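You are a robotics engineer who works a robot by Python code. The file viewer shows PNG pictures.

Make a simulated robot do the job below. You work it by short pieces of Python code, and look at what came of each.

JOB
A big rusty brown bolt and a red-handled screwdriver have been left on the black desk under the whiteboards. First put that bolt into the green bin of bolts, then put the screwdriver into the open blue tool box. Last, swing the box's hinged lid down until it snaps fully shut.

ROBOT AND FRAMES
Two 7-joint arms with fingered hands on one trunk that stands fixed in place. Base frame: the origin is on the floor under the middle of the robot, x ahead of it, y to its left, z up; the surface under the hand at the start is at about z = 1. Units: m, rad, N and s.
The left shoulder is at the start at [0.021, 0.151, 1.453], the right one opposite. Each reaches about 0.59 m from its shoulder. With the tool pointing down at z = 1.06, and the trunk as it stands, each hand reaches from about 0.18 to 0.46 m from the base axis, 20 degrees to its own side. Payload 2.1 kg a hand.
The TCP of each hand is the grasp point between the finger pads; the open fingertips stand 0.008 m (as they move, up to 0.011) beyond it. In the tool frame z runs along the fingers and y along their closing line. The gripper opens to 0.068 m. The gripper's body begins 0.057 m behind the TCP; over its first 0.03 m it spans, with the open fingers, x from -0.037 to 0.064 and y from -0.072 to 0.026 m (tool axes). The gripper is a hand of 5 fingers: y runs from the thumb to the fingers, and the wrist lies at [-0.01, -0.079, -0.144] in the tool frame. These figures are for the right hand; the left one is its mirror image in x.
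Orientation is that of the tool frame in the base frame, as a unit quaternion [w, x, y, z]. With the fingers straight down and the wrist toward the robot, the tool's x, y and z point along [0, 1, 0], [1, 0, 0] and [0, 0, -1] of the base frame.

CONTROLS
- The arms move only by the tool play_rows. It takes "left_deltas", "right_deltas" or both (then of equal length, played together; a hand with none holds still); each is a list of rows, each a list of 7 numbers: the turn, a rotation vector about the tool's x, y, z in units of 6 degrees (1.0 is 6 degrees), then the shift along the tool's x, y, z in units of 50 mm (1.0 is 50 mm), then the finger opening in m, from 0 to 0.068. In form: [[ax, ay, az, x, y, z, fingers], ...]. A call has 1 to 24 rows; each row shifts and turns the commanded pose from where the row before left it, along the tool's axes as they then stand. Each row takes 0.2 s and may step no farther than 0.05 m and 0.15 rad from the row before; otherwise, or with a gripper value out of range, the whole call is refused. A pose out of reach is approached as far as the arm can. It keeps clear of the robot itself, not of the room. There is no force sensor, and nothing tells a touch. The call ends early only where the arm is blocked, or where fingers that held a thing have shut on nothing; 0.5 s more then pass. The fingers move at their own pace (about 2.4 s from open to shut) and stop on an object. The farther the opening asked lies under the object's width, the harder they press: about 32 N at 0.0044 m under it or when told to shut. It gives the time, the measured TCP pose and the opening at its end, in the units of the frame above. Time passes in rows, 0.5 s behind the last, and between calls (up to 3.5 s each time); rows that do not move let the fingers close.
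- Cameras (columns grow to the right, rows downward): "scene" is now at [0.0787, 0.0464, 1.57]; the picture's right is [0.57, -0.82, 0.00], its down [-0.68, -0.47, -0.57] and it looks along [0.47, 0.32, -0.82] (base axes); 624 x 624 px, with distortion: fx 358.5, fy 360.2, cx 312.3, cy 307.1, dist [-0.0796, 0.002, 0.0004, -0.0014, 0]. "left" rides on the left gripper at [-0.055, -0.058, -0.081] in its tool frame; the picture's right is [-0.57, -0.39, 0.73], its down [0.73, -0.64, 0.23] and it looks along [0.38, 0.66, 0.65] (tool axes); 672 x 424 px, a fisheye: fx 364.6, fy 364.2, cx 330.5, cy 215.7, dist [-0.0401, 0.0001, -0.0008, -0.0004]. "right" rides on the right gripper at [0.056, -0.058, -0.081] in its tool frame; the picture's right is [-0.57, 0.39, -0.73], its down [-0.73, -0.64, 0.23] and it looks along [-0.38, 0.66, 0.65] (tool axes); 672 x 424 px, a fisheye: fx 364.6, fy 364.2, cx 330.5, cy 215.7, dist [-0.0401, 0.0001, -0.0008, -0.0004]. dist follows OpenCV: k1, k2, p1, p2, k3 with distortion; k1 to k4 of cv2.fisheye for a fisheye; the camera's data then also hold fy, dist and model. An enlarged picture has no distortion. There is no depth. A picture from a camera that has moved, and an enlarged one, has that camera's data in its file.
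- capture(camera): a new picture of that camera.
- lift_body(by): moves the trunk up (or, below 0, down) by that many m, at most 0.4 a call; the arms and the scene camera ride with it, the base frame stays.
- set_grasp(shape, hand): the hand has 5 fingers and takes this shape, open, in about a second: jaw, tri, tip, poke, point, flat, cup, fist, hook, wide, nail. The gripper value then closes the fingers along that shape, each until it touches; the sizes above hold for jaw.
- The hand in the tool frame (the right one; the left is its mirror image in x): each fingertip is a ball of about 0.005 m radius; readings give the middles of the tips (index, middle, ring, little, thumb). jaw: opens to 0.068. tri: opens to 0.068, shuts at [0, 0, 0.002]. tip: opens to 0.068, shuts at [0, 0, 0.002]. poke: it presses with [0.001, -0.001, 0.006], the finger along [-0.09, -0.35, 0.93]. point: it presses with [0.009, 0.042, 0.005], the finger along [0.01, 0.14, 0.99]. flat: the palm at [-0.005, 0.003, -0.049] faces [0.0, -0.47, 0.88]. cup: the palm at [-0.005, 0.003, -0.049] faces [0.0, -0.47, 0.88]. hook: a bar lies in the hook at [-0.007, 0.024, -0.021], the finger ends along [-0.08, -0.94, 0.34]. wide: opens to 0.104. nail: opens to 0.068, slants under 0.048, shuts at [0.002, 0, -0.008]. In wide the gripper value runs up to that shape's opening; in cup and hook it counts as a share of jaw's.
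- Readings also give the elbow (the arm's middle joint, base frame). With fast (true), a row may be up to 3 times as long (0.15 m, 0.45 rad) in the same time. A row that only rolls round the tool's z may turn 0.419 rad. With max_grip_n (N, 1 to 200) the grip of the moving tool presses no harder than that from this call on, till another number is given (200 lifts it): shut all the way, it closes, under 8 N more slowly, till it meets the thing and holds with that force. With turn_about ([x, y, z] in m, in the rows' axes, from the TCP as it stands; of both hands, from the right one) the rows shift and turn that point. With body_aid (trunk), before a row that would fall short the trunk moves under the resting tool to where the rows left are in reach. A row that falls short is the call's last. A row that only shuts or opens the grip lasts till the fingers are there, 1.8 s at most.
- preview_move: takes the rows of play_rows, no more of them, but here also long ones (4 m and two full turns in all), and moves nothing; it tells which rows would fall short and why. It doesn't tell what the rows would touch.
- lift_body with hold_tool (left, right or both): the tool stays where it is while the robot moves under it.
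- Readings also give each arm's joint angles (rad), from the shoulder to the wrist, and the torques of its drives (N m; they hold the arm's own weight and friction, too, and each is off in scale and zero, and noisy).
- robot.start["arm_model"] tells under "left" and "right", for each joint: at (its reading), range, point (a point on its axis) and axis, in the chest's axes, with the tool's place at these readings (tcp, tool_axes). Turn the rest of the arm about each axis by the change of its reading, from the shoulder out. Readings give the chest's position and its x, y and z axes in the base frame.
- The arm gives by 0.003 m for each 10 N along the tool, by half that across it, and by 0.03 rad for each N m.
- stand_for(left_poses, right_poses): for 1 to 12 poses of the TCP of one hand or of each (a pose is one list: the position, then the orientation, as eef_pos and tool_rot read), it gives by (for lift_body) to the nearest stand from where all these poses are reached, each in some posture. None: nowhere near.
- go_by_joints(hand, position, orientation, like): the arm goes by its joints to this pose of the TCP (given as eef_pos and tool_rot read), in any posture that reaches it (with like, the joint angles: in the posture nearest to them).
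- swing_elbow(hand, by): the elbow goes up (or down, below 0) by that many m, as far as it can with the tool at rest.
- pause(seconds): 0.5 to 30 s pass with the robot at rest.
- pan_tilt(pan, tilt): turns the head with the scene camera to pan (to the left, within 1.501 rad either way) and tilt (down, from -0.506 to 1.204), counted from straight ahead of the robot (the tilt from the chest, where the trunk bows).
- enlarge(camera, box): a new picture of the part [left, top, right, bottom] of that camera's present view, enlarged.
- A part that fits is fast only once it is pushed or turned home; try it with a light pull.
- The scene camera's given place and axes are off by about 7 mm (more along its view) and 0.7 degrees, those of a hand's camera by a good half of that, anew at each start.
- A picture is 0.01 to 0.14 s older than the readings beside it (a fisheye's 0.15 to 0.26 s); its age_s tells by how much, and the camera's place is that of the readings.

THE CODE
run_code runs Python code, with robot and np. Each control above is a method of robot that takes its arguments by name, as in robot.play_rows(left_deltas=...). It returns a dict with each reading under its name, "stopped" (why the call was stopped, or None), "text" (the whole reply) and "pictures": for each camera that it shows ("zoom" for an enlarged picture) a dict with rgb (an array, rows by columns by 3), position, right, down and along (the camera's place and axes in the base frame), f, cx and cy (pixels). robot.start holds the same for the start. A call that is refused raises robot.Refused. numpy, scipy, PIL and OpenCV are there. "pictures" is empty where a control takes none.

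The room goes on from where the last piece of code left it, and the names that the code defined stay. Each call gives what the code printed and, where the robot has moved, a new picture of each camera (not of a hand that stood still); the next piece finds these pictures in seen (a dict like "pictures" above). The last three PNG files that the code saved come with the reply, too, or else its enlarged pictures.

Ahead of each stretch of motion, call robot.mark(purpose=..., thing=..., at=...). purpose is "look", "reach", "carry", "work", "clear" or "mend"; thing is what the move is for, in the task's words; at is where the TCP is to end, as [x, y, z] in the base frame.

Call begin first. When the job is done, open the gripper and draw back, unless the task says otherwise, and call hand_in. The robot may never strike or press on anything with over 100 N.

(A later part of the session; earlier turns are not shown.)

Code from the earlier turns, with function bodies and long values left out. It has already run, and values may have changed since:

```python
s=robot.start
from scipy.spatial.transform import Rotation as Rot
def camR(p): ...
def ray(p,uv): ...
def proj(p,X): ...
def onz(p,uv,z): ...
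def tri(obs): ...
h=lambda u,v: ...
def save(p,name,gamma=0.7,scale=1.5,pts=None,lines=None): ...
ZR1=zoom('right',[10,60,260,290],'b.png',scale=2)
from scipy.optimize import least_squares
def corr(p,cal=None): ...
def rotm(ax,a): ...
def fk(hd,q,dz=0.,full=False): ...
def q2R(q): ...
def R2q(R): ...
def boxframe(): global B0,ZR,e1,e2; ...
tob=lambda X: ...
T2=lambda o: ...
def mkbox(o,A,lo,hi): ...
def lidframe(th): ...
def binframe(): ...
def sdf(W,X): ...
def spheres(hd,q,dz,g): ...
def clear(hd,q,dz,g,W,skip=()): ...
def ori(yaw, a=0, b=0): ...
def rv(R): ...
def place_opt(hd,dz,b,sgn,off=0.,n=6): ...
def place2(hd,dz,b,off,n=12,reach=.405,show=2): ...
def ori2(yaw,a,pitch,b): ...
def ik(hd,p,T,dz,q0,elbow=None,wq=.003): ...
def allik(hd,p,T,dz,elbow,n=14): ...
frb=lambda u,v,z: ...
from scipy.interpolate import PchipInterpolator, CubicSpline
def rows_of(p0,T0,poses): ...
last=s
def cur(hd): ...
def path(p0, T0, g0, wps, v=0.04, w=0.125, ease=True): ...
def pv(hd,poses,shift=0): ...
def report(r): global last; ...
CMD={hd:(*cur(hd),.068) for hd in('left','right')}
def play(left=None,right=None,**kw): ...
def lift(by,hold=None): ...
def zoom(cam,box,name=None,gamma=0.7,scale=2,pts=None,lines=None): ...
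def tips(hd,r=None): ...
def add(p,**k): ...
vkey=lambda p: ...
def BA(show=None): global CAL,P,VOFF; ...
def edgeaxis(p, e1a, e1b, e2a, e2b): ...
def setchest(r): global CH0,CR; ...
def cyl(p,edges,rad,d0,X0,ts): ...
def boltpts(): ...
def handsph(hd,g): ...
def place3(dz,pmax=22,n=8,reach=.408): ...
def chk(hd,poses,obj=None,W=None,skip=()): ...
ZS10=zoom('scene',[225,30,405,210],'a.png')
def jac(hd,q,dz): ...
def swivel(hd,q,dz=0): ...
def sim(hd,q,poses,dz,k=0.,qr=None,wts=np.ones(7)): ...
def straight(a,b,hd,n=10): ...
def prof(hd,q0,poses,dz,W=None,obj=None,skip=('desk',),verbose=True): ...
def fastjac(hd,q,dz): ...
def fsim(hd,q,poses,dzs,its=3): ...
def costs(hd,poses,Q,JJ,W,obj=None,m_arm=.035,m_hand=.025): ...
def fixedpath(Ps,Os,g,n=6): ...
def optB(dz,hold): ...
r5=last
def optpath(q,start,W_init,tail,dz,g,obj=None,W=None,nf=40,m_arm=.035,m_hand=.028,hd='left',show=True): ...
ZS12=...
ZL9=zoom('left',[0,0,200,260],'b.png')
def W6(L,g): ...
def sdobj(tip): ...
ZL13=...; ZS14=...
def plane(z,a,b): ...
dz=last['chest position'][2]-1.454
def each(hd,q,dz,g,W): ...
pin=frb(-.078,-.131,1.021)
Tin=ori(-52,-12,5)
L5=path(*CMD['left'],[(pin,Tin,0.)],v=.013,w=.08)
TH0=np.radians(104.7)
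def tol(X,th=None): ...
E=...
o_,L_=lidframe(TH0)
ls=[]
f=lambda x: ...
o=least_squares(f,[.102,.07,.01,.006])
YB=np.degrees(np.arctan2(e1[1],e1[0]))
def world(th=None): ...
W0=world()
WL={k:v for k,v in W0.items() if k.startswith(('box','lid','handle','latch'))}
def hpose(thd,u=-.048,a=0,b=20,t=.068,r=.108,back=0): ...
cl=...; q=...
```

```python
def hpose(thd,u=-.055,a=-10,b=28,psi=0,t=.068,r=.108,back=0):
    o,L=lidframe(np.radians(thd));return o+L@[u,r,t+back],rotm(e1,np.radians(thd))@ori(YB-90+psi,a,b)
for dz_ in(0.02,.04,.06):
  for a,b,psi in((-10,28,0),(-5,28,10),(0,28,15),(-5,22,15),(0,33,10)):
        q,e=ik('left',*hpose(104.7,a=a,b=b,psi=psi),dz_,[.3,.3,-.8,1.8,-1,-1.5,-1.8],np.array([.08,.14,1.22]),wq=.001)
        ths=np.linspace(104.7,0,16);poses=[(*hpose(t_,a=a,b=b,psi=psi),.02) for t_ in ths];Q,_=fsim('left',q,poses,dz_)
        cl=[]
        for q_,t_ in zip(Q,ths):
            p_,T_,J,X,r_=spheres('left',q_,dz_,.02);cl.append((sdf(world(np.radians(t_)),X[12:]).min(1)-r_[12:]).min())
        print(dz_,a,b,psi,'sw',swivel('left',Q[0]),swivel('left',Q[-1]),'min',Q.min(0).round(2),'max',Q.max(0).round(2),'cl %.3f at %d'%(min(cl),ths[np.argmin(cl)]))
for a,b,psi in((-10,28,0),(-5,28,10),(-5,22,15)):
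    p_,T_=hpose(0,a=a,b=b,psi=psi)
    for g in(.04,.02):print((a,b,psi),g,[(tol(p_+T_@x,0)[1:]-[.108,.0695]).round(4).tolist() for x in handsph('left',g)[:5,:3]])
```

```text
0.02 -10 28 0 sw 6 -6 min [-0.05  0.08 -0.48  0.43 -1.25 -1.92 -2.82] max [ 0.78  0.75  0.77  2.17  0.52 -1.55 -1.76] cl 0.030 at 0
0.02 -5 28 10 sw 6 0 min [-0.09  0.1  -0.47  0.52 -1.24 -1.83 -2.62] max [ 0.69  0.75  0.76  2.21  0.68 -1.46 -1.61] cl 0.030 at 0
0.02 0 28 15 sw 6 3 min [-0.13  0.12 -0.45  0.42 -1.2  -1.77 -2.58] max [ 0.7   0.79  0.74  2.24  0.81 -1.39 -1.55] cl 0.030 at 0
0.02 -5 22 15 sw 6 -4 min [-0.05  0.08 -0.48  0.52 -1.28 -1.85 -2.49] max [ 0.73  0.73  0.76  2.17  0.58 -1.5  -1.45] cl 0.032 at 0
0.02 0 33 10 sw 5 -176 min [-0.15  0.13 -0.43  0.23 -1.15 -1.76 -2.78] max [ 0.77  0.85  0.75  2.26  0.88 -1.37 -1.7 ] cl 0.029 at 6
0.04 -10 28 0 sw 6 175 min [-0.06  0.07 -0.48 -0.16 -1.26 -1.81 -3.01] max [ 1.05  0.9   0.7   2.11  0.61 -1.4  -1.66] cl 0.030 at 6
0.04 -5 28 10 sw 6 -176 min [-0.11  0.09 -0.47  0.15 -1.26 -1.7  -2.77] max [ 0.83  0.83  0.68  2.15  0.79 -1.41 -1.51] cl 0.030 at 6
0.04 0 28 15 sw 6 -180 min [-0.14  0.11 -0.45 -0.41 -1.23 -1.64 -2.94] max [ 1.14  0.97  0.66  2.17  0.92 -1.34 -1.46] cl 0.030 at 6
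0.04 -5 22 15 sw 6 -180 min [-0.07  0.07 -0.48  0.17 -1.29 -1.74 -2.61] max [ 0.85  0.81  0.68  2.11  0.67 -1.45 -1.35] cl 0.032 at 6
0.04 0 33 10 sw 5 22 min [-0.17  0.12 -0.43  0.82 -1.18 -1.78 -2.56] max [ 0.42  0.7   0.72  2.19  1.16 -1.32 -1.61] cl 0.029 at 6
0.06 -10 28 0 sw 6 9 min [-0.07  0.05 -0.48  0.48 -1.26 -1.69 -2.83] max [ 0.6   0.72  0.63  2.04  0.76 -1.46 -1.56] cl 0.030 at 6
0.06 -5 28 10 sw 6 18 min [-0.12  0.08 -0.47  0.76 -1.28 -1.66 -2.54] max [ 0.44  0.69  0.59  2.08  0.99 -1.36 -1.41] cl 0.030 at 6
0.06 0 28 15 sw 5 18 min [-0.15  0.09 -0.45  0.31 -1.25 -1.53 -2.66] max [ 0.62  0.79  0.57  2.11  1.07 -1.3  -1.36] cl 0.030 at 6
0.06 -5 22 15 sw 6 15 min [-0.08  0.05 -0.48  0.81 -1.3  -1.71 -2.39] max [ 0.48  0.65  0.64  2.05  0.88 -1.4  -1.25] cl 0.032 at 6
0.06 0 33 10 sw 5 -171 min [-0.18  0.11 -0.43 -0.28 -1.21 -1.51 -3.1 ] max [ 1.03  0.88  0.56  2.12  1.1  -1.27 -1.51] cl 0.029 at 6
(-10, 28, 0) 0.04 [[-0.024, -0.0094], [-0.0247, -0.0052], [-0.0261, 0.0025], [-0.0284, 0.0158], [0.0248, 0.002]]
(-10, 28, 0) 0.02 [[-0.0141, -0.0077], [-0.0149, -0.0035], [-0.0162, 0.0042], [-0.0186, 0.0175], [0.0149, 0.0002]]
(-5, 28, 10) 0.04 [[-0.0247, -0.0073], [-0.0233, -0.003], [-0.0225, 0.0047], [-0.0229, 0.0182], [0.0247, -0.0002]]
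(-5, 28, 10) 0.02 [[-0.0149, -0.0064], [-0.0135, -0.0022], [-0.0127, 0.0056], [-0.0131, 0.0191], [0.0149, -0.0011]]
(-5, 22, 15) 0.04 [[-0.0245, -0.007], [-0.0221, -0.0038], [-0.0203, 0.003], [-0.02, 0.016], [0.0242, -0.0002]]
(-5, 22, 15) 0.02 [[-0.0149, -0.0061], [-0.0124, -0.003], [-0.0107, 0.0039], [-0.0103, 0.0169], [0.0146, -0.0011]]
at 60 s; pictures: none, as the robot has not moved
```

```python
G=dict(a=0,b=25,psi=17,t=.066,u=-.055)
for dz_ in(-.02,0,.02):
    p_,T_=hpose(0,**G);print(dz_,np.linalg.norm(p_+T_@[.01,-.079,-.144]-fk('left',np.zeros(7),dz_)[2][1]-[.0035,.0025,0]))
    q,e=ik('left',*hpose(104.7,**G),dz_,[.3,.3,-.8,1.8,-1,-1.5,-1.8],np.array([.08,.14,1.2]),wq=.001)
    Q,_=fsim('left',q,[(*hpose(t_,**G),.02) for t_ in np.linspace(104.7,0,24)],dz_);print(Q.min(0).round(2),Q.max(0).round(2),Q[0].round(2))
def unori(T):
    from scipy.optimize import least_squares as ls
    return ls(lambda x:rv(ori(*x)@T.T),[-90,-100,20]).x
ph,Th=hpose(104.7,back=.03,**G);print(ph,unori(Th))
q_in=np.array(last['left_joint angles']);p_in=CMD['left'][0]
dzN=0.005;setchest(s)
st=[*(p_in+[0,0,dzN-dz]),-52,-12,5]
qs=fsim('left',q_in,[(np.array(st[:3]),Tin,0)],dzN)[0][-1]
for init in([[.31,.37,1.30,-60,-20,15],[.32,.27,1.375,-70,-50,30],[.31,.16,1.33,-80,-85,30]],[[.31,.37,1.30,-60,-20,35],[.32,.27,1.375,-70,-50,60],[.31,.16,1.33,-80,-85,50]]):
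    wps=optpath(qs,st,init,[[*ph,*unori(Th)]],dzN,.04,m_arm=.02,m_hand=.024)
    L6=path(np.array(st[:3]),Tin,.04,wps);print(prof('left',qs,L6,dzN),len(L6))
```

```text
9 1.293] [-0.06  1.2   0.39  1.72  1.41 -1.49 -1.11] el [0.041 0.357 1.388] 63 (0.056, 10, 'latchn') 
[0.289 0.352 1.326] [ 0.01  1.31  0.33  1.83  1.44 -1.53 -1.04] el [0.046 0.363 1.411] 66 (0.044, 5, 'latchn') 
[0.297 0.327 1.351] [ 0.55  1.46 -0.25  1.92  1.49 -1.5  -0.93] el [0.058 0.366 1.446] 75 (0.034, 5, 'lid') 
[0.307 0.3   1.37 ] [ 0.85  1.21 -0.36  1.97  1.31 -1.81 -0.89] el [0.101 0.351 1.42 ] 61 (0.029, 0, 'lidlip') 
[0.317 0.274 1.382] [ 1.02  1.05 -0.49  1.99  1.21 -1.98 -0.87] el [0.134 0.334 1.416] 57 (0.025, 0, 'lidlip') 
[0.326 0.253 1.383] [ 1.11  0.94 -0.61  2.    1.11 -2.06 -0.87] el [0.157 0.317 1.415] 57 (0.027, 0, 'lidlip') 
[0.335 0.231 1.379] [ 1.17  0.83 -0.73  2.    1.02 -2.11 -0.89] el [0.176 0.3   1.413] 59 (0.03, 0, 'lidlip') 
[0.345 0.209 1.372] [ 1.2   0.73 -0.84  1.97  0.93 -2.14 -0.92] el [0.191 0.282 1.411] 61 (0.03, 0, 'lid') 
[0.354 0.189 1.362] [ 1.23  0.64 -0.96  1.92  0.84 -2.15 -0.95] el [0.203 0.264 1.409] 63 (0.026, 0, 'lid') 
[0.362 0.171 1.349] [ 1.24  0.55 -1.08  1.87  0.75 -2.15 -0.98] el [0.212 0.246 1.406] 66 (0.027, 23, 'latchn') 
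[0.368 0.158 1.334] [ 1.24  0.48 -1.19  1.8   0.67 -2.14 -1.01] el [0.218 0.23  1.401] 69 (0.026, 23, 'latchn') 
[0.37  0.153 1.317] [ 1.23  0.44 -1.31  1.76  0.57 -2.13 -1.02] el [0.22  0.22  1.395] 73 (0.022, 23, 'latchn') 
[0.364 0.155 1.296] [ 1.19  0.43 -1.43  1.76  0.46 -2.13 -0.98] el [0.217 0.217 1.383] 76 (0.012, 23, 'latchn') 
[0.348 0.16  1.271] [ 1.12  0.44 -1.55  1.79  0.33 -2.14 -0.9 ] el [0.209 0.219 1.367] 78 (-0.002, 23, 'latchn') 
[0.327 0.168 1.244] [ 1.04  0.45 -1.68  1.8   0.19 -2.17 -0.8 ] el [0.199 0.221 1.35 ] 80 (-0.016, 24, 'lid') 
[0.304 0.18  1.217] [ 0.95  0.45 -1.81  1.76  0.05 -2.18 -0.68] el [0.186 0.223 1.332] 82 (-0.032, 24, 'lid') 
[0.293 0.187 1.203] [ 0.9   0.45 -1.86  1.71 -0.01 -2.19 -0.62] el [0.179 0.223 1.323] 83 (-0.04, 23, 'lid') 
(array([ 0.8968,  0.4482, -1.8583,  1.7144, -0.0085, -2.1905, -0.6226]), (-0.04, 23, 'lid'), np.float64(-0.18)) 20
cost 1.354
[[   0.286    0.388    1.161  -52.     -12.       5.   ]
 [   0.289    0.364    1.315  -59.664  -31.714   26.858]
 [   0.268    0.299    1.417  -79.784  -66.951   37.88 ]
 [   0.38     0.235    1.751  -80.857   48.885   77.536]
 [   0.293    0.187    1.203 -144.82  -112.331  -23.098]]
[0.287 0.386 1.181] [ 0.13  1.01  0.06  1.28  1.33 -1.35 -1.29] el [0.062 0.336 1.349] 61 (0.05, 5, 'lid') 
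[0.288 0.382 1.219] [ 0.04  1.1   0.14  1.51  1.3  -1.37 -1.18] el [0.05  0.347 1.365] 65 (0.052, 5, 'lid') 
[0.288 0.377 1.255] [-0.02  1.18  0.21  1.69  1.28 -1.42 -1.1 ] el [0.044 0.354 1.38 ] 67 (0.054, 5, 'lid') 
[0.289 0.371 1.287] [-0.03  1.25  0.26  1.82  1.25 -1.47 -1.06] el [0.044 0.359 1.395] 68 (0.053, 10, 'latchn') 
[0.289 0.365 1.313] [-0.01  1.32  0.26  1.92  1.24 -1.52 -1.04] el [0.046 0.363 1.411] 70 (0.043, 10, 'latchn') 
[0.288 0.357 1.332] [ 0.03  1.4   0.21  2.    1.25 -1.54 -1.02] el [0.047 0.366 1.428] 74 (0.037, 10, 'latchn') 
[0.285 0.349 1.346] [ 0.08  1.51  0.13  2.08  1.26 -1.53 -1.  ] el [0.048 0.368 1.45 ] 80 (0.033, 10, 'latchn') 
[0.282 0.34  1.358] [ 0.04  1.69  0.09  2.16  1.3  -1.43 -0.96] el [0.046 0.367 1.488] 92 (0.029, 5, 'latchn') 
[0.278 0.331 1.369] [-0.01  1.78  0.14  2.24  1.3  -1.43 -0.95] el [0.048 0.363 1.508] 97 (0.024, 5, 'latchn') 
[0.274 0.321 1.381] [-0.05  1.87  0.18  2.31  1.3  -1.44 -0.94] el [0.05  0.357 1.526] 102 (0.023, 5, 'latchn') 
[0.27  0.309 1.397] [-0.07  1.96  0.24  2.38  1.33 -1.46 -0.95] el [0.053 0.35  1.545] 107 (0.031, 5, 'latchn') 
[0.268 0.295 1.429] [-0.03  2.05  0.34  2.37  1.47 -1.48 -1.01] el [0.049 0.34  1.566] 109 (0.062, 5, 'latchn') 
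[0.274 0.286 1.466] [ 0.04  2.06  0.44  2.27  1.62 -1.48 -1.1 ] el [0.041 0.338 1.572] 105 (0.101, 5, 'latchn') 
[0.28  0.28  1.493] [ 0.07  2.06  0.51  2.17  1.72 -1.46 -1.16] el [0.036 0.337 1.573] 101 (0.13, 0, 'latchn') 
[0.287 0.276 1.516] [ 0.08  2.06  0.57  2.06  1.79 -1.43 -1.2 ] el [0.034 0.337 1.574] 97 (0.149, 18, 'lid') 
[0.294 0.273 1.537] [ 0.08  2.06  0.61  1.97  1.86 -1.39 -1.22] el [0.034 0.336 1.575] 93 (0.149, 18, 'lid') 
[0.3   0.27  1.557] [ 0.07  2.06  0.66  1.88  1.91 -1.35 -1.24] el [0.034 0.335 1.577] 90 (0.149, 18, 'lid') 
[0.307 0.267 1.576] [ 0.05  2.06  0.69  1.79  1.97 -1.3  -1.24] el [0.035 0.335 1.578] 86 (0.149, 18, 'lid') 
[0.314 0.264 1.594] [ 0.03  2.07  0.73  1.71  2.02 -1.25 -1.24] el [0.037 0.334 1.579] 84 (0.149, 18, 'lid') 
[0.32  0.262 1.611] [ 0.01  2.07  0.76  1.64  2.07 -1.19 -1.24] el [0.039 0.333 1.579] 81 (0.149, 18, 'lid') 
[0.327 0.26  1.628] [-0.02  2.07  0.8   1.58  2.11 -1.12 -1.23] el [0.042 0.333 1.58 ] 80 (0.149, 18, 'lid') 
[0.334 0.257 1.644] [-0.05  2.08  0.83  1.52  2.16 -1.05 -1.22] el [0.045 0.332 1.58 ] 78 (0.149, 18, 'lid') 
[0.34  0.255 1.66 ] [-0.08  2.08  0.86  1.48  2.2  -0.97 -1.2 ] el [0.048 0.331 1.58 ] 77 (0.149, 18, 'lid') 
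[0.347 0.253 1.676] [-0.11  2.08  0.88  1.44  2.24 -0.89 -1.18] el [0.052 0.331 1.58 ] 77 (0.149, 18, 'lid') 
[0.354 0.251 1.692] [-0.15  2.09  0.91  1.41  2.28 -0.79 -1.16] el [0.056 0.33  1.581] 77 (0.149, 18, 'lid') 
[0.36  0.248 1.707] [-0.19  2.09  0.94  1.38  2.31 -0.69 -1.13] el [0.06  0.329 1.581] 77 (0.149, 18, 'lid') 
[0.367 0.245 1.722] [-0.23  2.1   0.96  1.36  2.35 -0.58 -1.1 ] el [0.065 0.327 1.581] 78 (0.149, 18, 'lid') 
[0.374 0.242 1.736] [-0.27  2.12  0.98  1.35  2.38 -0.46 -1.07] el [0.071 0.325 1.582] 80 (0.149, 18, 'lid') 
[0.38  0.236 1.751] [-0.3   2.15  0.99  1.35  2.4  -0.32 -1.01] el [0.076 0.322 1.585] 82 (0.149, 18, 'lid') 
[0.378 0.222 1.723] [-0.15  2.14  0.79  1.52  2.27 -0.27 -0.89] el [0.06  0.324 1.588] 90 (0.149, 18, 'lid') 
[0.374 0.217 1.694] [-0.02  2.15  0.6   1.66  2.17 -0.24 -0.82] el [0.046 0.324 1.591] 96 (0.149, 18, 'lid') 
[0.37  0.213 1.666] [ 0.1   2.19  0.43  1.78  2.07 -0.21 -0.75] el [0.032 0.321 1.597] 103 (0.149, 18, 'lid') 
[0.367 0.21  1.638] [ 0.19  2.28  0.26  1.89  1.99 -0.16 -0.68] el [0.018 0.312 1.608] 112 (0.149, 18, 'lid') 
[0.363 0.207 1.61 ] [ 0.25  2.43  0.09  2.    1.94 -0.05 -0.62] el [0.006 0.292 1.627] 124 (0.149, 18, 'lid') 
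[0.359 0.205 1.582] [ 0.25  2.65 -0.06  2.1   1.97  0.12 -0.6 ] el [-0.001  0.254  1.652] 142 (0.149, 18, 'lid') 
[0.355 0.203 1.555] [ 0.22  2.87 -0.16  2.2   2.08  0.27 -0.67] el [0.002 0.212 1.669] 158 (0.149, 18, 'lid') 
[0.351 0.201 1.528] [ 0.15  3.06 -0.22  2.29  2.21  0.39 -0.77] el [0.014 0.173 1.678] 172 (0.149, 18, 'lid') 
[0.346 0.2   1.501] [ 0.08  3.24 -0.25  2.37  2.33  0.49 -0.86] el [0.031 0.135 1.678] -175 (0.142, 16, 'latchn') 
[0.342 0.198 1.474] [-0.01  3.41 -0.26  2.44  2.47  0.58 -0.94] el [0.05  0.099 1.671] -163 (0.124, 16, 'latchn') 
[0.338 0.197 1.448] [-0.12  3.57 -0.26  2.5   2.61  0.65 -1.  ] el [0.07  0.065 1.656] -153 (0.107, 16, 'latchn') 
[0.333 0.195 1.421] [-0.23  3.73 -0.24  2.53  2.76  0.69 -1.04] el [0.088 0.033 1.633] -143 (0.088, 0, 'lid') 
[0.329 0.194 1.395] [-0.35  3.9  -0.21  2.54  2.92  0.7  -1.06] el [0.102 0.004 1.603] -135 (0.06, 0, 'lid') 
[0.324 0.193 1.369] [-0.49  4.06 -0.2   2.52  3.07  0.66 -1.07] el [ 0.108 -0.02   1.568] -128 (0.033, 0, 'lid') 
[0.319 0.192 1.343] [-0.65  4.21 -0.23  2.47  3.23  0.58 -1.09] el [ 0.108 -0.039  1.532] -123 (0.01, 0, 'lid') 
[0.315 0.191 1.317] [-0.87  4.35 -0.33  2.39  3.41  0.47 -1.16] el [ 0.103 -0.051  1.496] -118 (0.011, 0, 'lid') 
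[0.31  0.19  1.292] [-1.21  4.44 -0.57  2.29  3.69  0.34 -1.35] el [ 0.097 -0.057  1.464] -115 (-0.0, 4, 'lid') 
[0.305 0.189 1.266] [-1.68  4.47 -0.95  2.15  4.22  0.24 -1.84] el [ 0.092 -0.057  1.436] -114 (0.009, 4, 'lid') 
[0.3   0.188 1.241] [-1.9   4.41 -1.06  2.    4.91  0.32 -2.55] el [ 0.099 -0.052  1.419] -118 (0.007, 0, 'handle') 
[0.295 0.188 1.216] [-1.93  4.29 -0.94  1.82  5.14  0.54 -2.86] el [ 0.118 -0.041  1.406] -126 (0.011, 0, 'handle') 
[0.293 0.187 1.203] [-1.97  4.22 -0.91  1.71  5.2   0.65 -2.95] el [ 0.126 -0.033  1.397] -131 (0.018, 0, 'handle') 
(array([-1.9699,  4.2219, -0.9084,  1.7141,  5.1958,  0.6529, -2.9541]), (-0.0, 4, 'lid'), np.float64(-2.33)) 50
at 60 s; pictures: none, as the robot has not moved
```

```python
def fkp(q,dz_):
    p_,T_,_,_=fastjac('left',np.array(q,float),dz_);u_,_,vt=np.linalg.svd(T_);return p_,u_@vt
def rpath(wp,g,n=5):
    t=np.arange(len(wp));tt=np.linspace(0,t[-1],n*t[-1]+1)[1:];Tm=wp[len(wp)//2][1]
    Rr=Rot.from_rotvec(PchipInterpolator(t,np.array([rv(w[1]@Tm.T) for w in wp]))(tt)).as_matrix()
    return [(p_,R_@Tm,g) for p_,R_ in zip(PchipInterpolator(t,np.array([w[0] for w in wp]))(tt),Rr)]
def optrel(q,start,init,tail,dz_,g,m_arm=.025,m_hand=.025,el_end=None):
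    n=len(init)
    def mk(x):
        x=x.reshape(n,6);return [start]+[(w[0]+d[:3],Rot.from_rotvec(d[3:]).as_matrix()@w[1]) for w,d in zip(init,x)]+tail
    def f(x):
        wp=mk(x-1);poses=rpath(wp,g);Q,JJ=fsim('left',q,poses,dz_)
        r=[costs('left',poses,Q,JJ,WL,None,m_arm,m_hand),np.diff([w[0] for w in wp],axis=0).ravel(),.25*np.concatenate([rv(a[1].T@b[1]) for a,b in zip(wp,wp[1:])]),.1*np.diff(Q,axis=0).ravel()]
        if el_end is not None:r.append([15*(JJ[-1][3][1]-el_end)])
        return np.concatenate(r)
    o=least_squares(f,np.ones(6*n),max_nfev=40,diff_step=2e-4,x_scale=np.array([.01,.01,.01,.05,.05,.05]*n),bounds=(1-np.array([.08]*3+[.7]*3).reshape(1,6).repeat(n,0).ravel(),1+np.array([.08]*3+[.7]*3).reshape(1,6).repeat(n,0).ravel()))
    print('cost',o.cost);return [(p_,T_,g) for p_,T_ in mk(o.x-1)[1:]]
for dz_ in(-.02,0,.02):
    p_,T_=hpose(0,**G);print(dz_,np.linalg.norm(p_+T_@[.01,-.079,-.144]-fk('left',np.zeros(7),dz_)[2][1]-[.0035,.0025,0]))
    q,e=ik('left',*hpose(104.7,**G),dz_,[.3,.3,-.8,1.8,-1,-1.5,-1.8],np.array([.08,.14,1.2]),wq=.001)
    Q,_=fsim('left',q,[(*hpose(t_,**G),.02) for t_ in np.linspace(104.7,0,24)],dz_);print(Q.min(0).round(2),Q.max(0).round(2),Q[0].round(2))
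dzN=.10;setchest(r5)
st=(p_in+[0,0,dzN-dz],Tin);qs=fsim('left',q_in,[(*st,0)],dzN)[0][-1]
init=[fkp([0,.8,.3,2.15,.6,-1.3,-1.2],dzN),fkp([.05,.35,-.2,2.45,-.6,-1.5,-1.3],dzN)]
wps=optrel(qs,st,init,[(ph+[0,-.025,.10],Th)],dzN,.04,el_end=.16)
L6=path(*st,.04,wps);print(prof('left',qs,L6,dzN),len(L6))
```

```text
-0.02 0.40923335395923915
[-0.08  0.11 -0.44  0.75 -1.2  -2.03 -2.42] [ 0.74  0.67  0.92  2.32  0.5  -1.48 -1.68] [-0.08  0.11 -0.44  1.92 -1.2  -1.48 -1.68]
0 0.4150733735787127
[-0.1   0.1  -0.44  0.63 -1.21 -1.92 -2.44] [ 0.69  0.72  0.84  2.28  0.62 -1.44 -1.59] [-0.09  0.1  -0.44  1.83 -1.21 -1.44 -1.59]
0.02 0.42178178352709744
[-0.11  0.1  -0.44  0.42 -1.23 -1.8  -2.52] [ 0.72  0.78  0.77  2.22  0.74 -1.4  -1.49] [-0.09  0.1  -0.44  1.72 -1.23 -1.41 -1.49]
cost 0.09375512610277102
[0.289 0.388 1.265] [ 0.15  0.98  0.07  1.2   1.34 -1.31 -1.37] el [0.064 0.331 1.439] 60 (0.074, 5, 'lid') 
[0.296 0.385 1.282] [ 0.03  1.    0.16  1.36  1.34 -1.24 -1.35] el [0.049 0.335 1.44 ] 61 (0.075, 5, 'lid') 
[0.303 0.381 1.298] [-0.07  1.    0.25  1.5   1.31 -1.18 -1.33] el [0.037 0.336 1.441] 61 (0.073, 5, 'lid') 
[0.31  0.375 1.314] [-0.15  0.99  0.32  1.63  1.26 -1.12 -1.31] el [0.027 0.336 1.439] 61 (0.07, 5, 'lid') 
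[0.316 0.367 1.328] [-0.21  0.97  0.37  1.75  1.19 -1.06 -1.29] el [0.019 0.334 1.436] 60 (0.064, 5, 'lid') 
[0.32  0.357 1.341] [-0.26  0.94  0.4   1.88  1.08 -1.02 -1.26] el [0.012 0.331 1.432] 59 (0.056, 5, 'lidlip') 
[0.324 0.345 1.352] [-0.28  0.91  0.4   1.99  0.93 -0.99 -1.22] el [0.007 0.327 1.427] 58 (0.047, 5, 'lidlip') 
[0.326 0.331 1.361] [-0.29  0.86  0.37  2.11  0.75 -0.98 -1.16] el [0.004 0.321 1.419] 57 (0.038, 5, 'lidlip') 
[0.326 0.313 1.367] [-0.27  0.8   0.29  2.22  0.52 -1.02 -1.1 ] el [0.004 0.311 1.407] 54 (0.027, 5, 'lidlip') 
[0.327 0.287 1.372] [-0.22  0.72  0.15  2.32  0.25 -1.1  -1.06] el [0.01  0.296 1.392] 49 (0.022, 5, 'lidlip') 
[0.327 0.257 1.377] [-0.16  0.63 -0.03  2.38 -0.03 -1.18 -1.06] el [0.018 0.277 1.376] 42 (0.024, 0, 'lidlip') 
[0.327 0.229 1.38 ] [-0.1   0.53 -0.21  2.4  -0.29 -1.24 -1.1 ] el [0.026 0.255 1.362] 35 (0.036, 0, 'lidlip') 
[0.327 0.206 1.382] [-0.06  0.46 -0.36  2.37 -0.51 -1.28 -1.15] el [0.033 0.237 1.353] 29 (0.039, 25, 'lid') 
[0.327 0.195 1.382] [-0.03  0.42 -0.46  2.33 -0.66 -1.31 -1.19] el [0.036 0.228 1.35 ] 26 (0.035, 25, 'lid') 
[0.325 0.186 1.377] [-0.01  0.39 -0.54  2.27 -0.78 -1.34 -1.24] el [0.039 0.219 1.347] 24 (0.035, 25, 'lid') 
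[0.321 0.179 1.37 ] [ 0.    0.34 -0.61  2.2  -0.89 -1.39 -1.29] el [0.041 0.209 1.344] 21 (0.037, 25, 'lid') 
[0.317 0.173 1.36 ] [ 0.01  0.3  -0.66  2.12 -0.98 -1.45 -1.33] el [0.043 0.199 1.342] 19 (0.032, 0, 'lid') 
[0.312 0.168 1.349] [ 0.02  0.26 -0.69  2.04 -1.04 -1.51 -1.37] el [0.045 0.189 1.34 ] 17 (0.027, 0, 'lid') 
[0.306 0.165 1.337] [ 0.03  0.21 -0.72  1.94 -1.1  -1.57 -1.4 ] el [0.047 0.179 1.338] 14 (0.025, 0, 'lid') 
[0.301 0.163 1.324] [ 0.04  0.17 -0.73  1.84 -1.14 -1.62 -1.43] el [0.049 0.169 1.337] 12 (0.027, 0, 'lid') 
[0.296 0.162 1.31 ] [ 0.06  0.13 -0.73  1.73 -1.17 -1.68 -1.45] el [0.052 0.16  1.337] 11 (0.03, 0, 'lid') 
[0.293 0.162 1.303] [ 0.07  0.1  -0.73  1.67 -1.18 -1.7  -1.46] el [0.053 0.155 1.337] 10 (0.031, 0, 'lid') 
(array([ 0.0653,  0.104 , -0.7321,  1.6725, -1.1756, -1.7028, -1.4581]), (0.022, 5, 'lidlip'), np.float64(0.11)) 22
at 60 s; pictures: none, as the robot has not moved
```

```python
robot.mark(purpose='clear',thing='open blue tool box',at=[float(x) for x in p_in+[0,0,.235]])
r=lift(.235);setchest(last);dz=last['chest position'][2]-1.454
G=dict(a=0,b=28,psi=18,t=.066,u=-.055);ph,Th=hpose(104.7,back=.03,**G)
wps=optrel(last['left_joint angles'],CMD['left'][:2],[w[:2] for w in wps[:2]],[(ph+[0,-.025,.10],Th)],dz,.04,m_hand=.03,m_arm=.028,el_end=.158)
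L6=path(*CMD['left'],wps,w=.135);print(prof('left',last['left_joint angles'],L6,dz),len(L6),pv('left',L6))
```

```text
t 63.0 stopped None dz 0.099
  left [0.2861, 0.3856, 1.2563] g 0.0445 q [0.197, 0.944, 0.058, 1.147, 1.306, -1.363, -1.37] el [0.0695, 0.3287, 1.4341] tq [3.46, 4.63, 2.07, 1.32, 0.05, -0.06, 0.02] (0.069, 5, 'lid')
  right [0.3775, -0.0996, 1.4691] g 0.0391 q [1.091, 0.93, -0.803, 1.892, -1.77, 1.086, -2.676] el [0.1581, -0.3162, 1.5021] tq [5.24, 0.93, 2.63, 0.4, 0.03, -0.19, 0.07] (0.317, 0, 'lid')
cost 0.09727987864440932
[0.291 0.382 1.269] [ 0.13  0.96  0.11  1.25  1.32 -1.34 -1.35] el [0.063 0.33  1.435] 58 (0.068, 5, 'lid') 
[0.301 0.374 1.293] [ 0.03  0.98  0.21  1.42  1.34 -1.3  -1.33] el [0.05  0.333 1.437] 58 (0.066, 5, 'lid') 
[0.31  0.365 1.315] [-0.05  0.97  0.3   1.57  1.33 -1.25 -1.32] el [0.041 0.334 1.436] 57 (0.062, 5, 'lid') 
[0.318 0.354 1.336] [-0.1   0.96  0.36  1.7   1.3  -1.21 -1.31] el [0.033 0.334 1.434] 56 (0.056, 5, 'lidlip') 
[0.325 0.341 1.354] [-0.14  0.94  0.41  1.83  1.24 -1.16 -1.3 ] el [0.028 0.332 1.431] 54 (0.051, 5, 'lidlip') 
[0.331 0.326 1.369] [-0.17  0.91  0.42  1.96  1.15 -1.11 -1.28] el [0.024 0.328 1.426] 53 (0.048, 5, 'lidlip') 
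[0.335 0.308 1.379] [-0.19  0.88  0.39  2.09  1.01 -1.07 -1.24] el [0.021 0.324 1.42 ] 53 (0.046, 0, 'lidlip') 
[0.337 0.287 1.383] [-0.19  0.83  0.31  2.22  0.78 -1.06 -1.16] el [0.02  0.316 1.411] 52 (0.037, 0, 'lidlip') 
[0.335 0.262 1.379] [-0.16  0.75  0.16  2.33  0.48 -1.11 -1.1 ] el [0.022 0.301 1.395] 48 (0.029, 0, 'lidlip') 
[0.332 0.234 1.371] [-0.13  0.64 -0.03  2.39  0.15 -1.17 -1.08] el [0.024 0.279 1.376] 42 (0.03, 0, 'lidlip') 
[0.328 0.207 1.362] [-0.11  0.52 -0.22  2.4  -0.17 -1.2  -1.1 ] el [0.025 0.253 1.36 ] 34 (0.03, 0, 'lid') 
[0.324 0.185 1.353] [-0.11  0.42 -0.38  2.34 -0.46 -1.21 -1.12] el [0.022 0.229 1.349] 25 (0.03, 16, 'lid') 
[0.32  0.171 1.344] [-0.12  0.35 -0.49  2.27 -0.69 -1.21 -1.12] el [0.019 0.213 1.343] 19 (0.035, 0, 'lid') 
[0.316 0.168 1.337] [-0.12  0.32 -0.55  2.19 -0.84 -1.22 -1.13] el [0.018 0.206 1.341] 17 (0.033, 0, 'lid') 
[0.312 0.166 1.33 ] [-0.11  0.29 -0.6   2.12 -0.96 -1.26 -1.15] el [0.019 0.199 1.339] 15 (0.032, 0, 'lid') 
[0.308 0.165 1.324] [-0.1   0.26 -0.63  2.04 -1.04 -1.31 -1.2 ] el [0.021 0.191 1.338] 13 (0.033, 0, 'lid') 
[0.305 0.164 1.318] [-0.08  0.22 -0.66  1.97 -1.11 -1.38 -1.26] el [0.024 0.183 1.336] 11 (0.033, 0, 'lid') 
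[0.301 0.163 1.313] [-0.06  0.18 -0.67  1.9  -1.16 -1.44 -1.32] el [0.028 0.174 1.335] 9 (0.033, 0, 'lid') 
[0.298 0.162 1.309] [-0.04  0.15 -0.68  1.82 -1.2  -1.51 -1.39] el [0.033 0.165 1.335] 7 (0.032, 0, 'lid') 
[0.294 0.162 1.305] [-0.02  0.11 -0.68  1.75 -1.23 -1.57 -1.46] el [0.038 0.157 1.334] 6 (0.032, 0, 'lid') 
[0.293 0.162 1.303] [-0.01  0.09 -0.68  1.71 -1.24 -1.6  -1.49] el [0.04  0.153 1.335] 5 (0.031, 0, 'lid') 
(array([-0.0062,  0.0869, -0.6826,  1.7101, -1.243 , -1.6045, -1.4913]), (0.029, 0, 'lidlip'), np.float64(0.12)) 21 every row is in reach
at 63 s; pictures: scene, right, left
```

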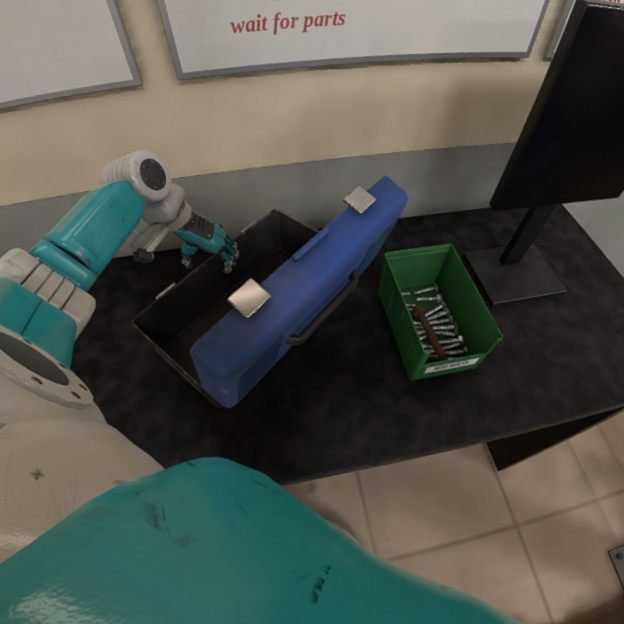

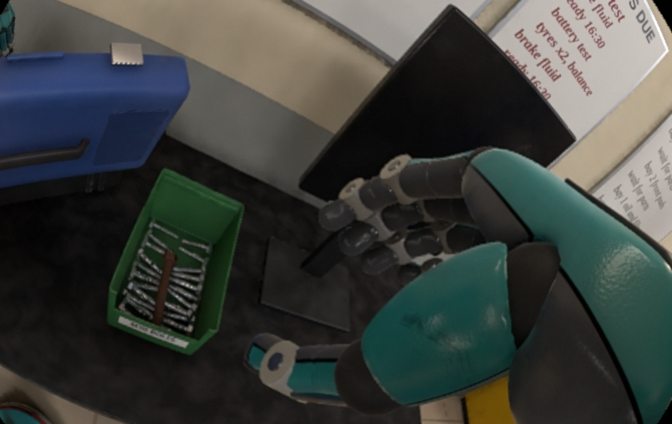

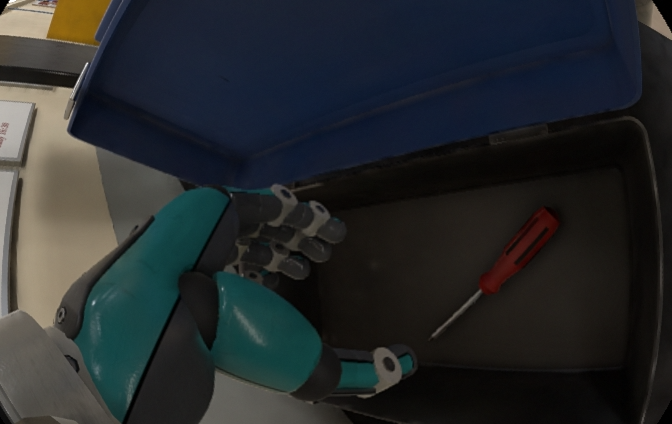

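```python
pH,TH=hpose(104.7,**G)
robot.mark(purpose='reach',thing="the tool box's hinged lid, by its handle",at=[float(x) for x in pH])
r=play(left=L6)
ok=r['stopped'] is None
for d_ in(0,-.04,-.07,-.1):
    c=clear('left',last['left_joint angles'],dz+d_,.04,W0);print(d_,c);ok=ok and c[0]>.02
if ok:
    r=lift(-.10);setchest(last);dz=last['chest position'][2]-1.454;r8=last
    o_,L_=lidframe(TH0);hl=[(o_+L_@[-.067,.108+k*.011,.0695],o_+L_@[.067,.108+k*.011,.0695]) for k in(-1,1)]
    ZL19=zoom('left',[190,60,554,424],'a.png',pts=tips('left'),lines=hl)
    ZS18=zoom('scene',[240,200,440,400],'b.png',pts=tips('left'),lines=hl)
    print([tol(x) for x in tips('left')])
```

```text
t 68.3 stopped None dz 0.099
  left [0.2925, 0.1628, 1.3033] g 0.0395 q [0.051, 0.155, -0.761, 1.716, -1.166, -1.684, -1.466] el [0.049, 0.1688, 1.3333] tq [2.3, -0.32, 0.77, 1.93, -0.29, 0.05, -0.03] (0.029, 0, 'lid')
  right [0.3778, -0.1009, 1.4703] g 0.0391 q [1.094, 0.929, -0.801, 1.892, -1.768, 1.089, -2.676] el [0.1584, -0.3147, 1.4993] tq [4.87, 1.26, 2.4, 0.66, -0.03, -0.25, 0.08] (0.316, 0, 'lid')
  err left [-0.0003  0.0006  0.0002] [0.08 0.16 0.11]
0 (0.028, 0, 'lid')
-0.04 (0.034, 0, 'handle')
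-0.07 (0.027, 0, 'handle')
-0.1 (0.035, 0, 'handle')
t 70.1 stopped None dz -0.002
  left [0.2932, 0.1618, 1.2029] g 0.0395 q [-0.03, 0.054, -0.63, 1.717, -1.281, -1.553, -1.515] el [0.0331, 0.1474, 1.2338] tq [2.05, -0.59, 0.09, 1.51, -0.38, 0.06, 0.01] (0.036, 0, 'handle')
  right [0.377, -0.1029, 1.3686] g 0.0391 q [1.087, 0.925, -0.785, 1.895, -1.773, 1.098, -2.674] el [0.1562, -0.3129, 1.4019] tq [4.37, 1.92, 2.3, 0.8, -0.1, -0.35, -0.01] (0.269, 2, 'binFR')
[array([-0.0471,  0.0897,  0.1171]), array([-0.0379,  0.0931,  0.1212]), array([-0.0297,  0.0958,  0.1295]), array([-0.0237,  0.096 ,  0.1409]), array([-0.059 ,  0.1381,  0.1192])]
at 70 s; pictures: scene, right, left, a.png, b.png
```

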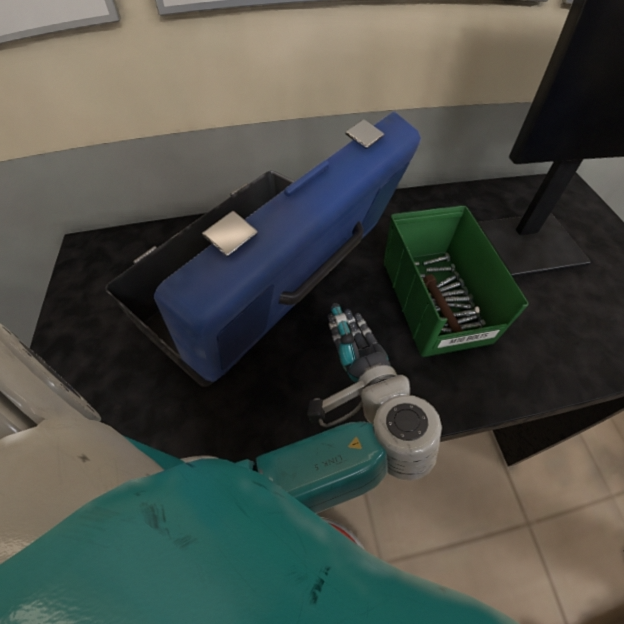

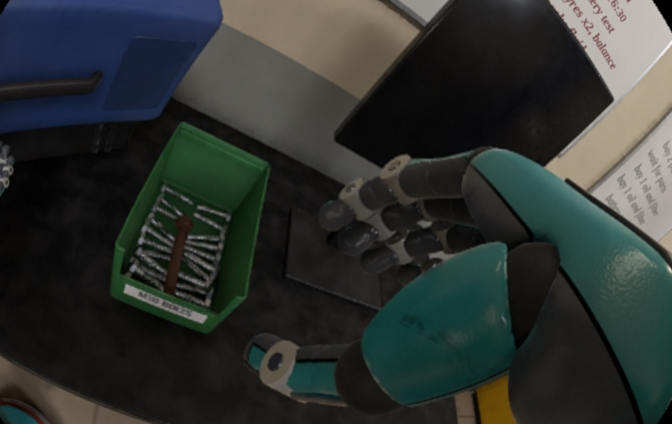

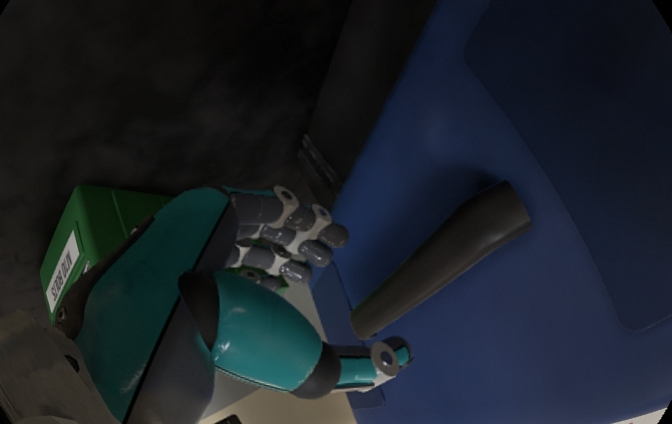

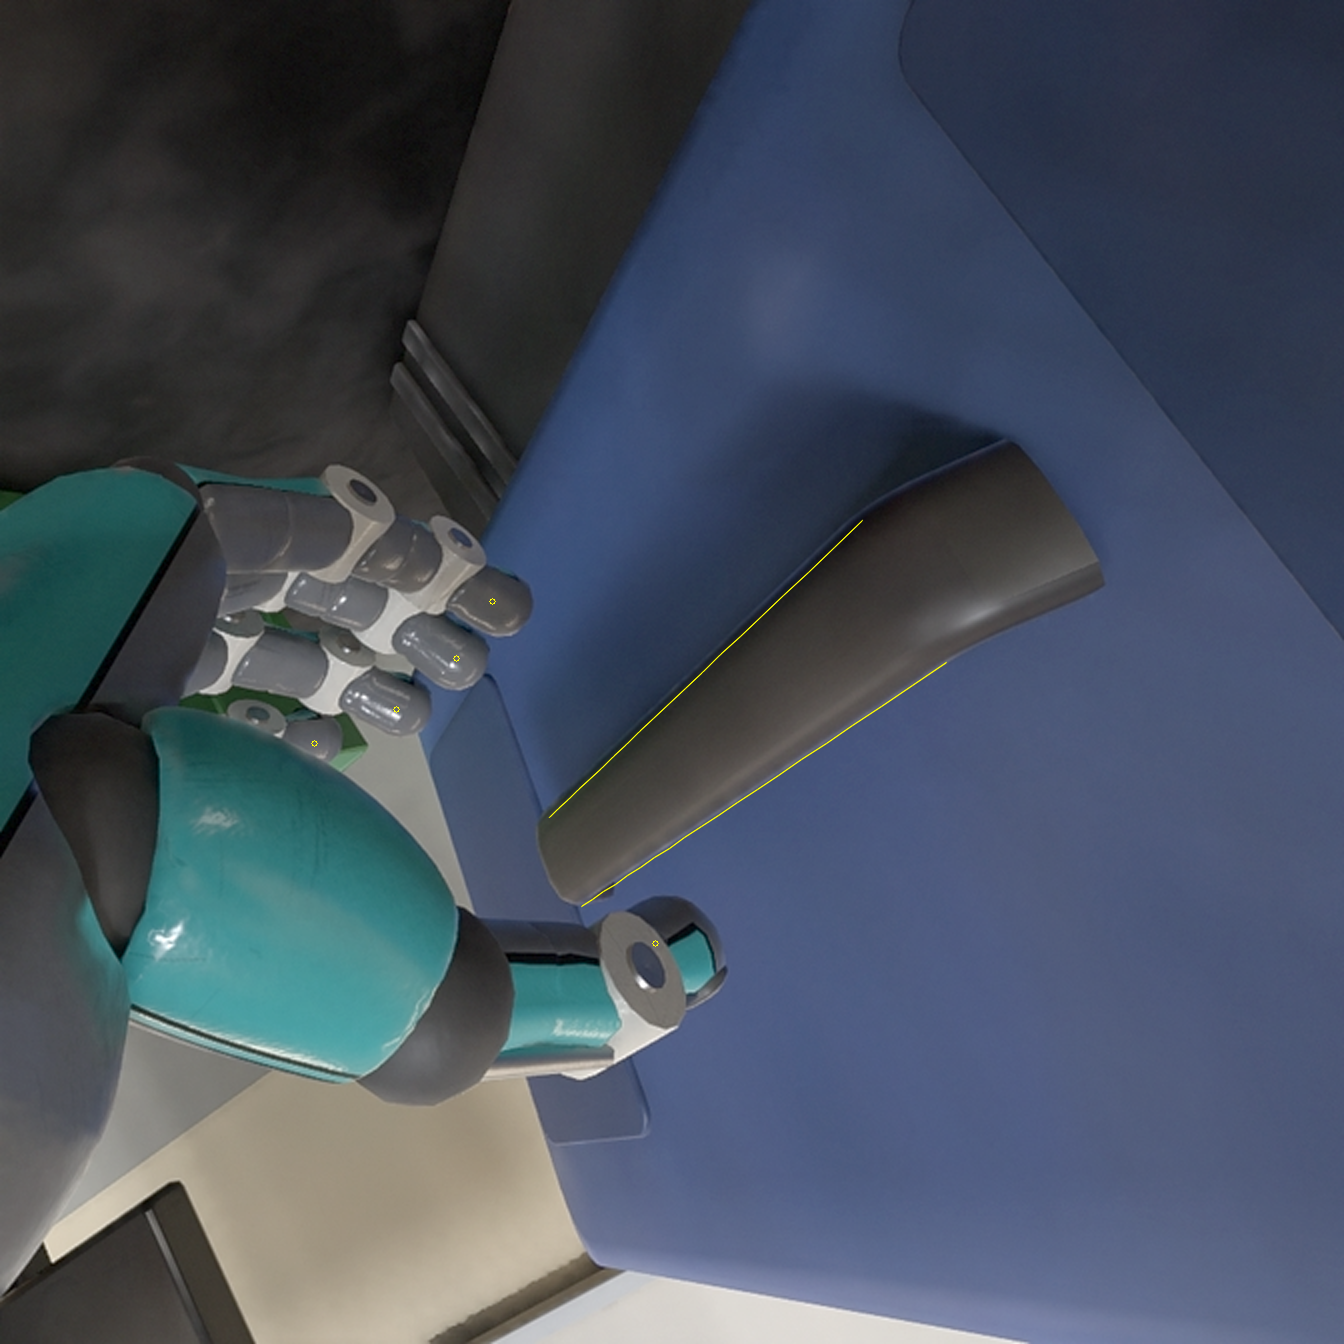

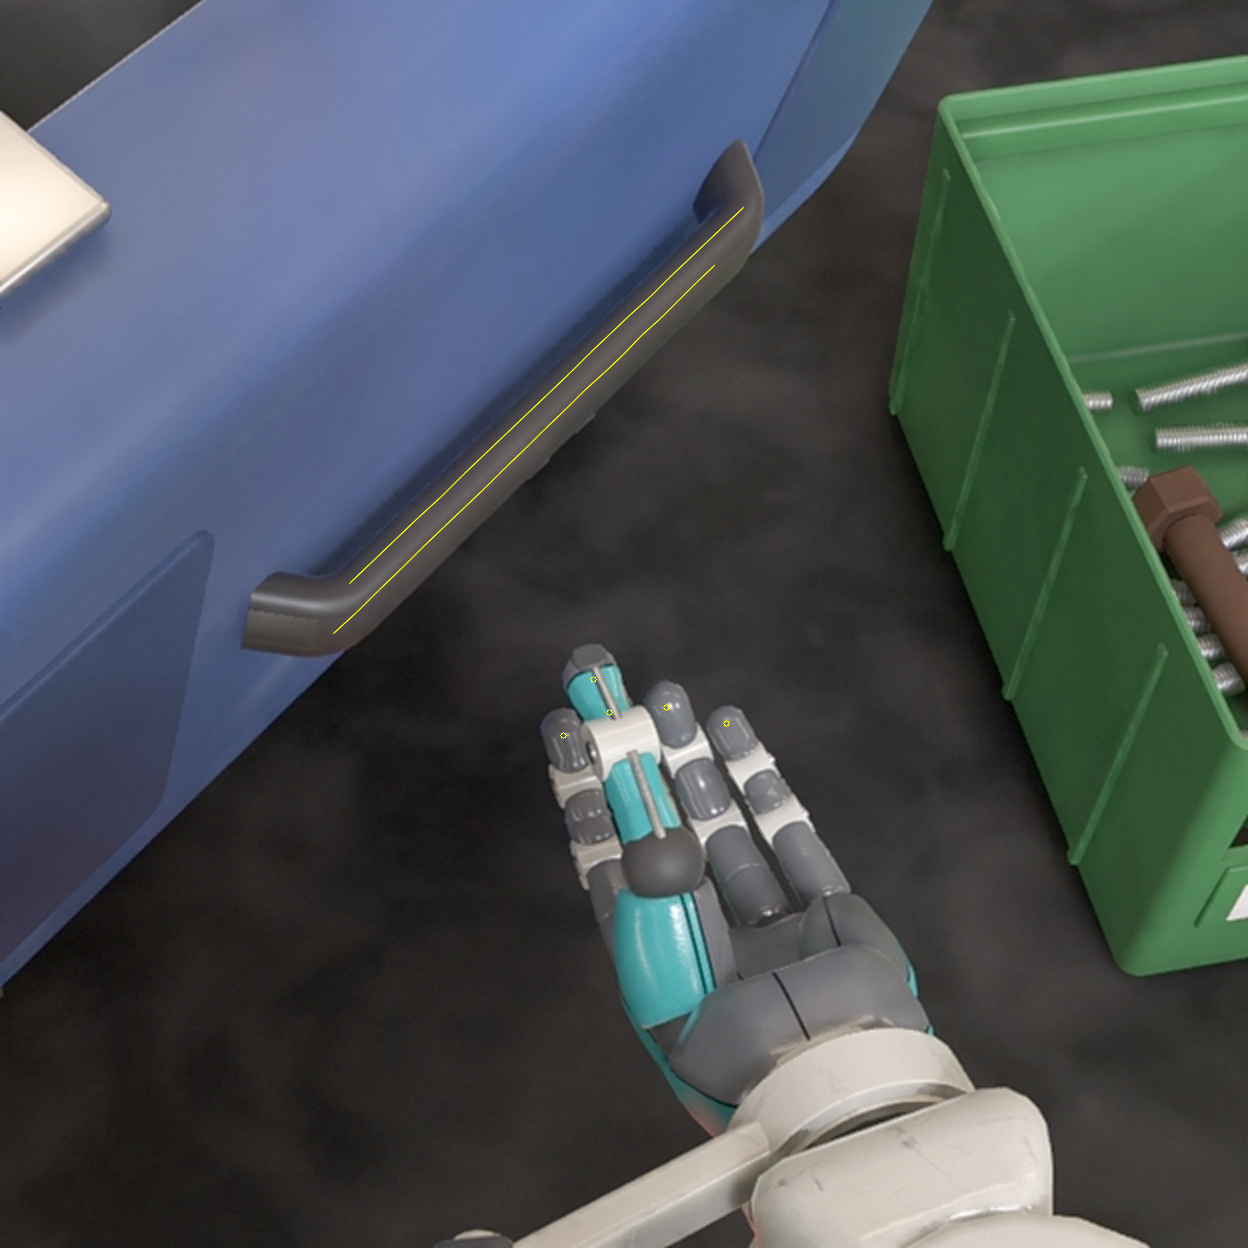

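```python
G['u']=-.052
pH,TH=hpose(104.7,**G)
L7=path(*CMD['left'],[(*hpose(104.7,back=.025,**G),.043),(pH,TH,.043)],v=.018)
def arc(a0,a1,n,g):
    w=np.ones(n);w[[0,-1]]=.35;w[[1,-2]]=.7
    return [(*hpose(t_,**G),g) for t_ in a0+(a1-a0)*np.cumsum(w)/w.sum()]
txt=pv('left',L7+arc(104.7,-1,19,.012));print(len(L7),txt)
Q,_=fsim('left',last['left_joint angles'],L7+arc(104.7,0,19,.012),dz);print(Q.min(0).round(2),Q.max(0).round(2))
if txt.startswith('every'):
    robot.mark(purpose='reach',thing="the tool box's hinged lid, by its handle",at=[float(x) for x in pH])
    r=play(left=L7+[(pH,TH,.012)],max_grip_n=15);print([tol(x) for x in tips('left')])
    ZL20=zoom('left',[190,60,554,424],'a.png',pts=tips('left'),lines=hl)
    ZS19=zoom('scene',[240,230,380,370],'b.png',lines=hl)
    ZR15=zoom('right',[0,50,110,160],'c.png',lines=hl)
```

```text
5 every row is in reach
[-0.09  0.07 -0.62  0.68 -1.26 -1.8  -2.4 ] [ 0.61  0.75  0.75  2.29  0.85 -1.47 -1.52]
t 72.5 stopped None dz -0.003
  left [0.2979, 0.2156, 1.2099] g 0.0205 q [-0.031, 0.276, -0.585, 1.857, -1.093, -1.553, -1.529] el [0.0327, 0.1981, 1.241] tq [2.77, 0.39, 0.98, 1.8, -0.54, -0.07, 0.01] (-0.005, 1, 'handle')
  right [0.3771, -0.1028, 1.3681] g 0.0391 q [1.086, 0.927, -0.785, 1.897, -1.773, 1.096, -2.674] el [0.1576, -0.3165, 1.4008] tq [4.93, 1.04, 2.48, 0.26, -0.02, -0.28, 0.01] (0.269, 2, 'binFR')
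  err left [-0.0002 -0.0003 -0.0008] [0.04 0.35 0.15]
[array([-0.0511,  0.0956,  0.0622]), array([-0.0393,  0.0936,  0.0672]), array([-0.0315,  0.094 ,  0.0751]), array([-0.0284,  0.1031,  0.0869]), array([-0.0558,  0.1194,  0.0651])]
at 72 s; pictures: scene, left, a.png, b.png, c.png
```

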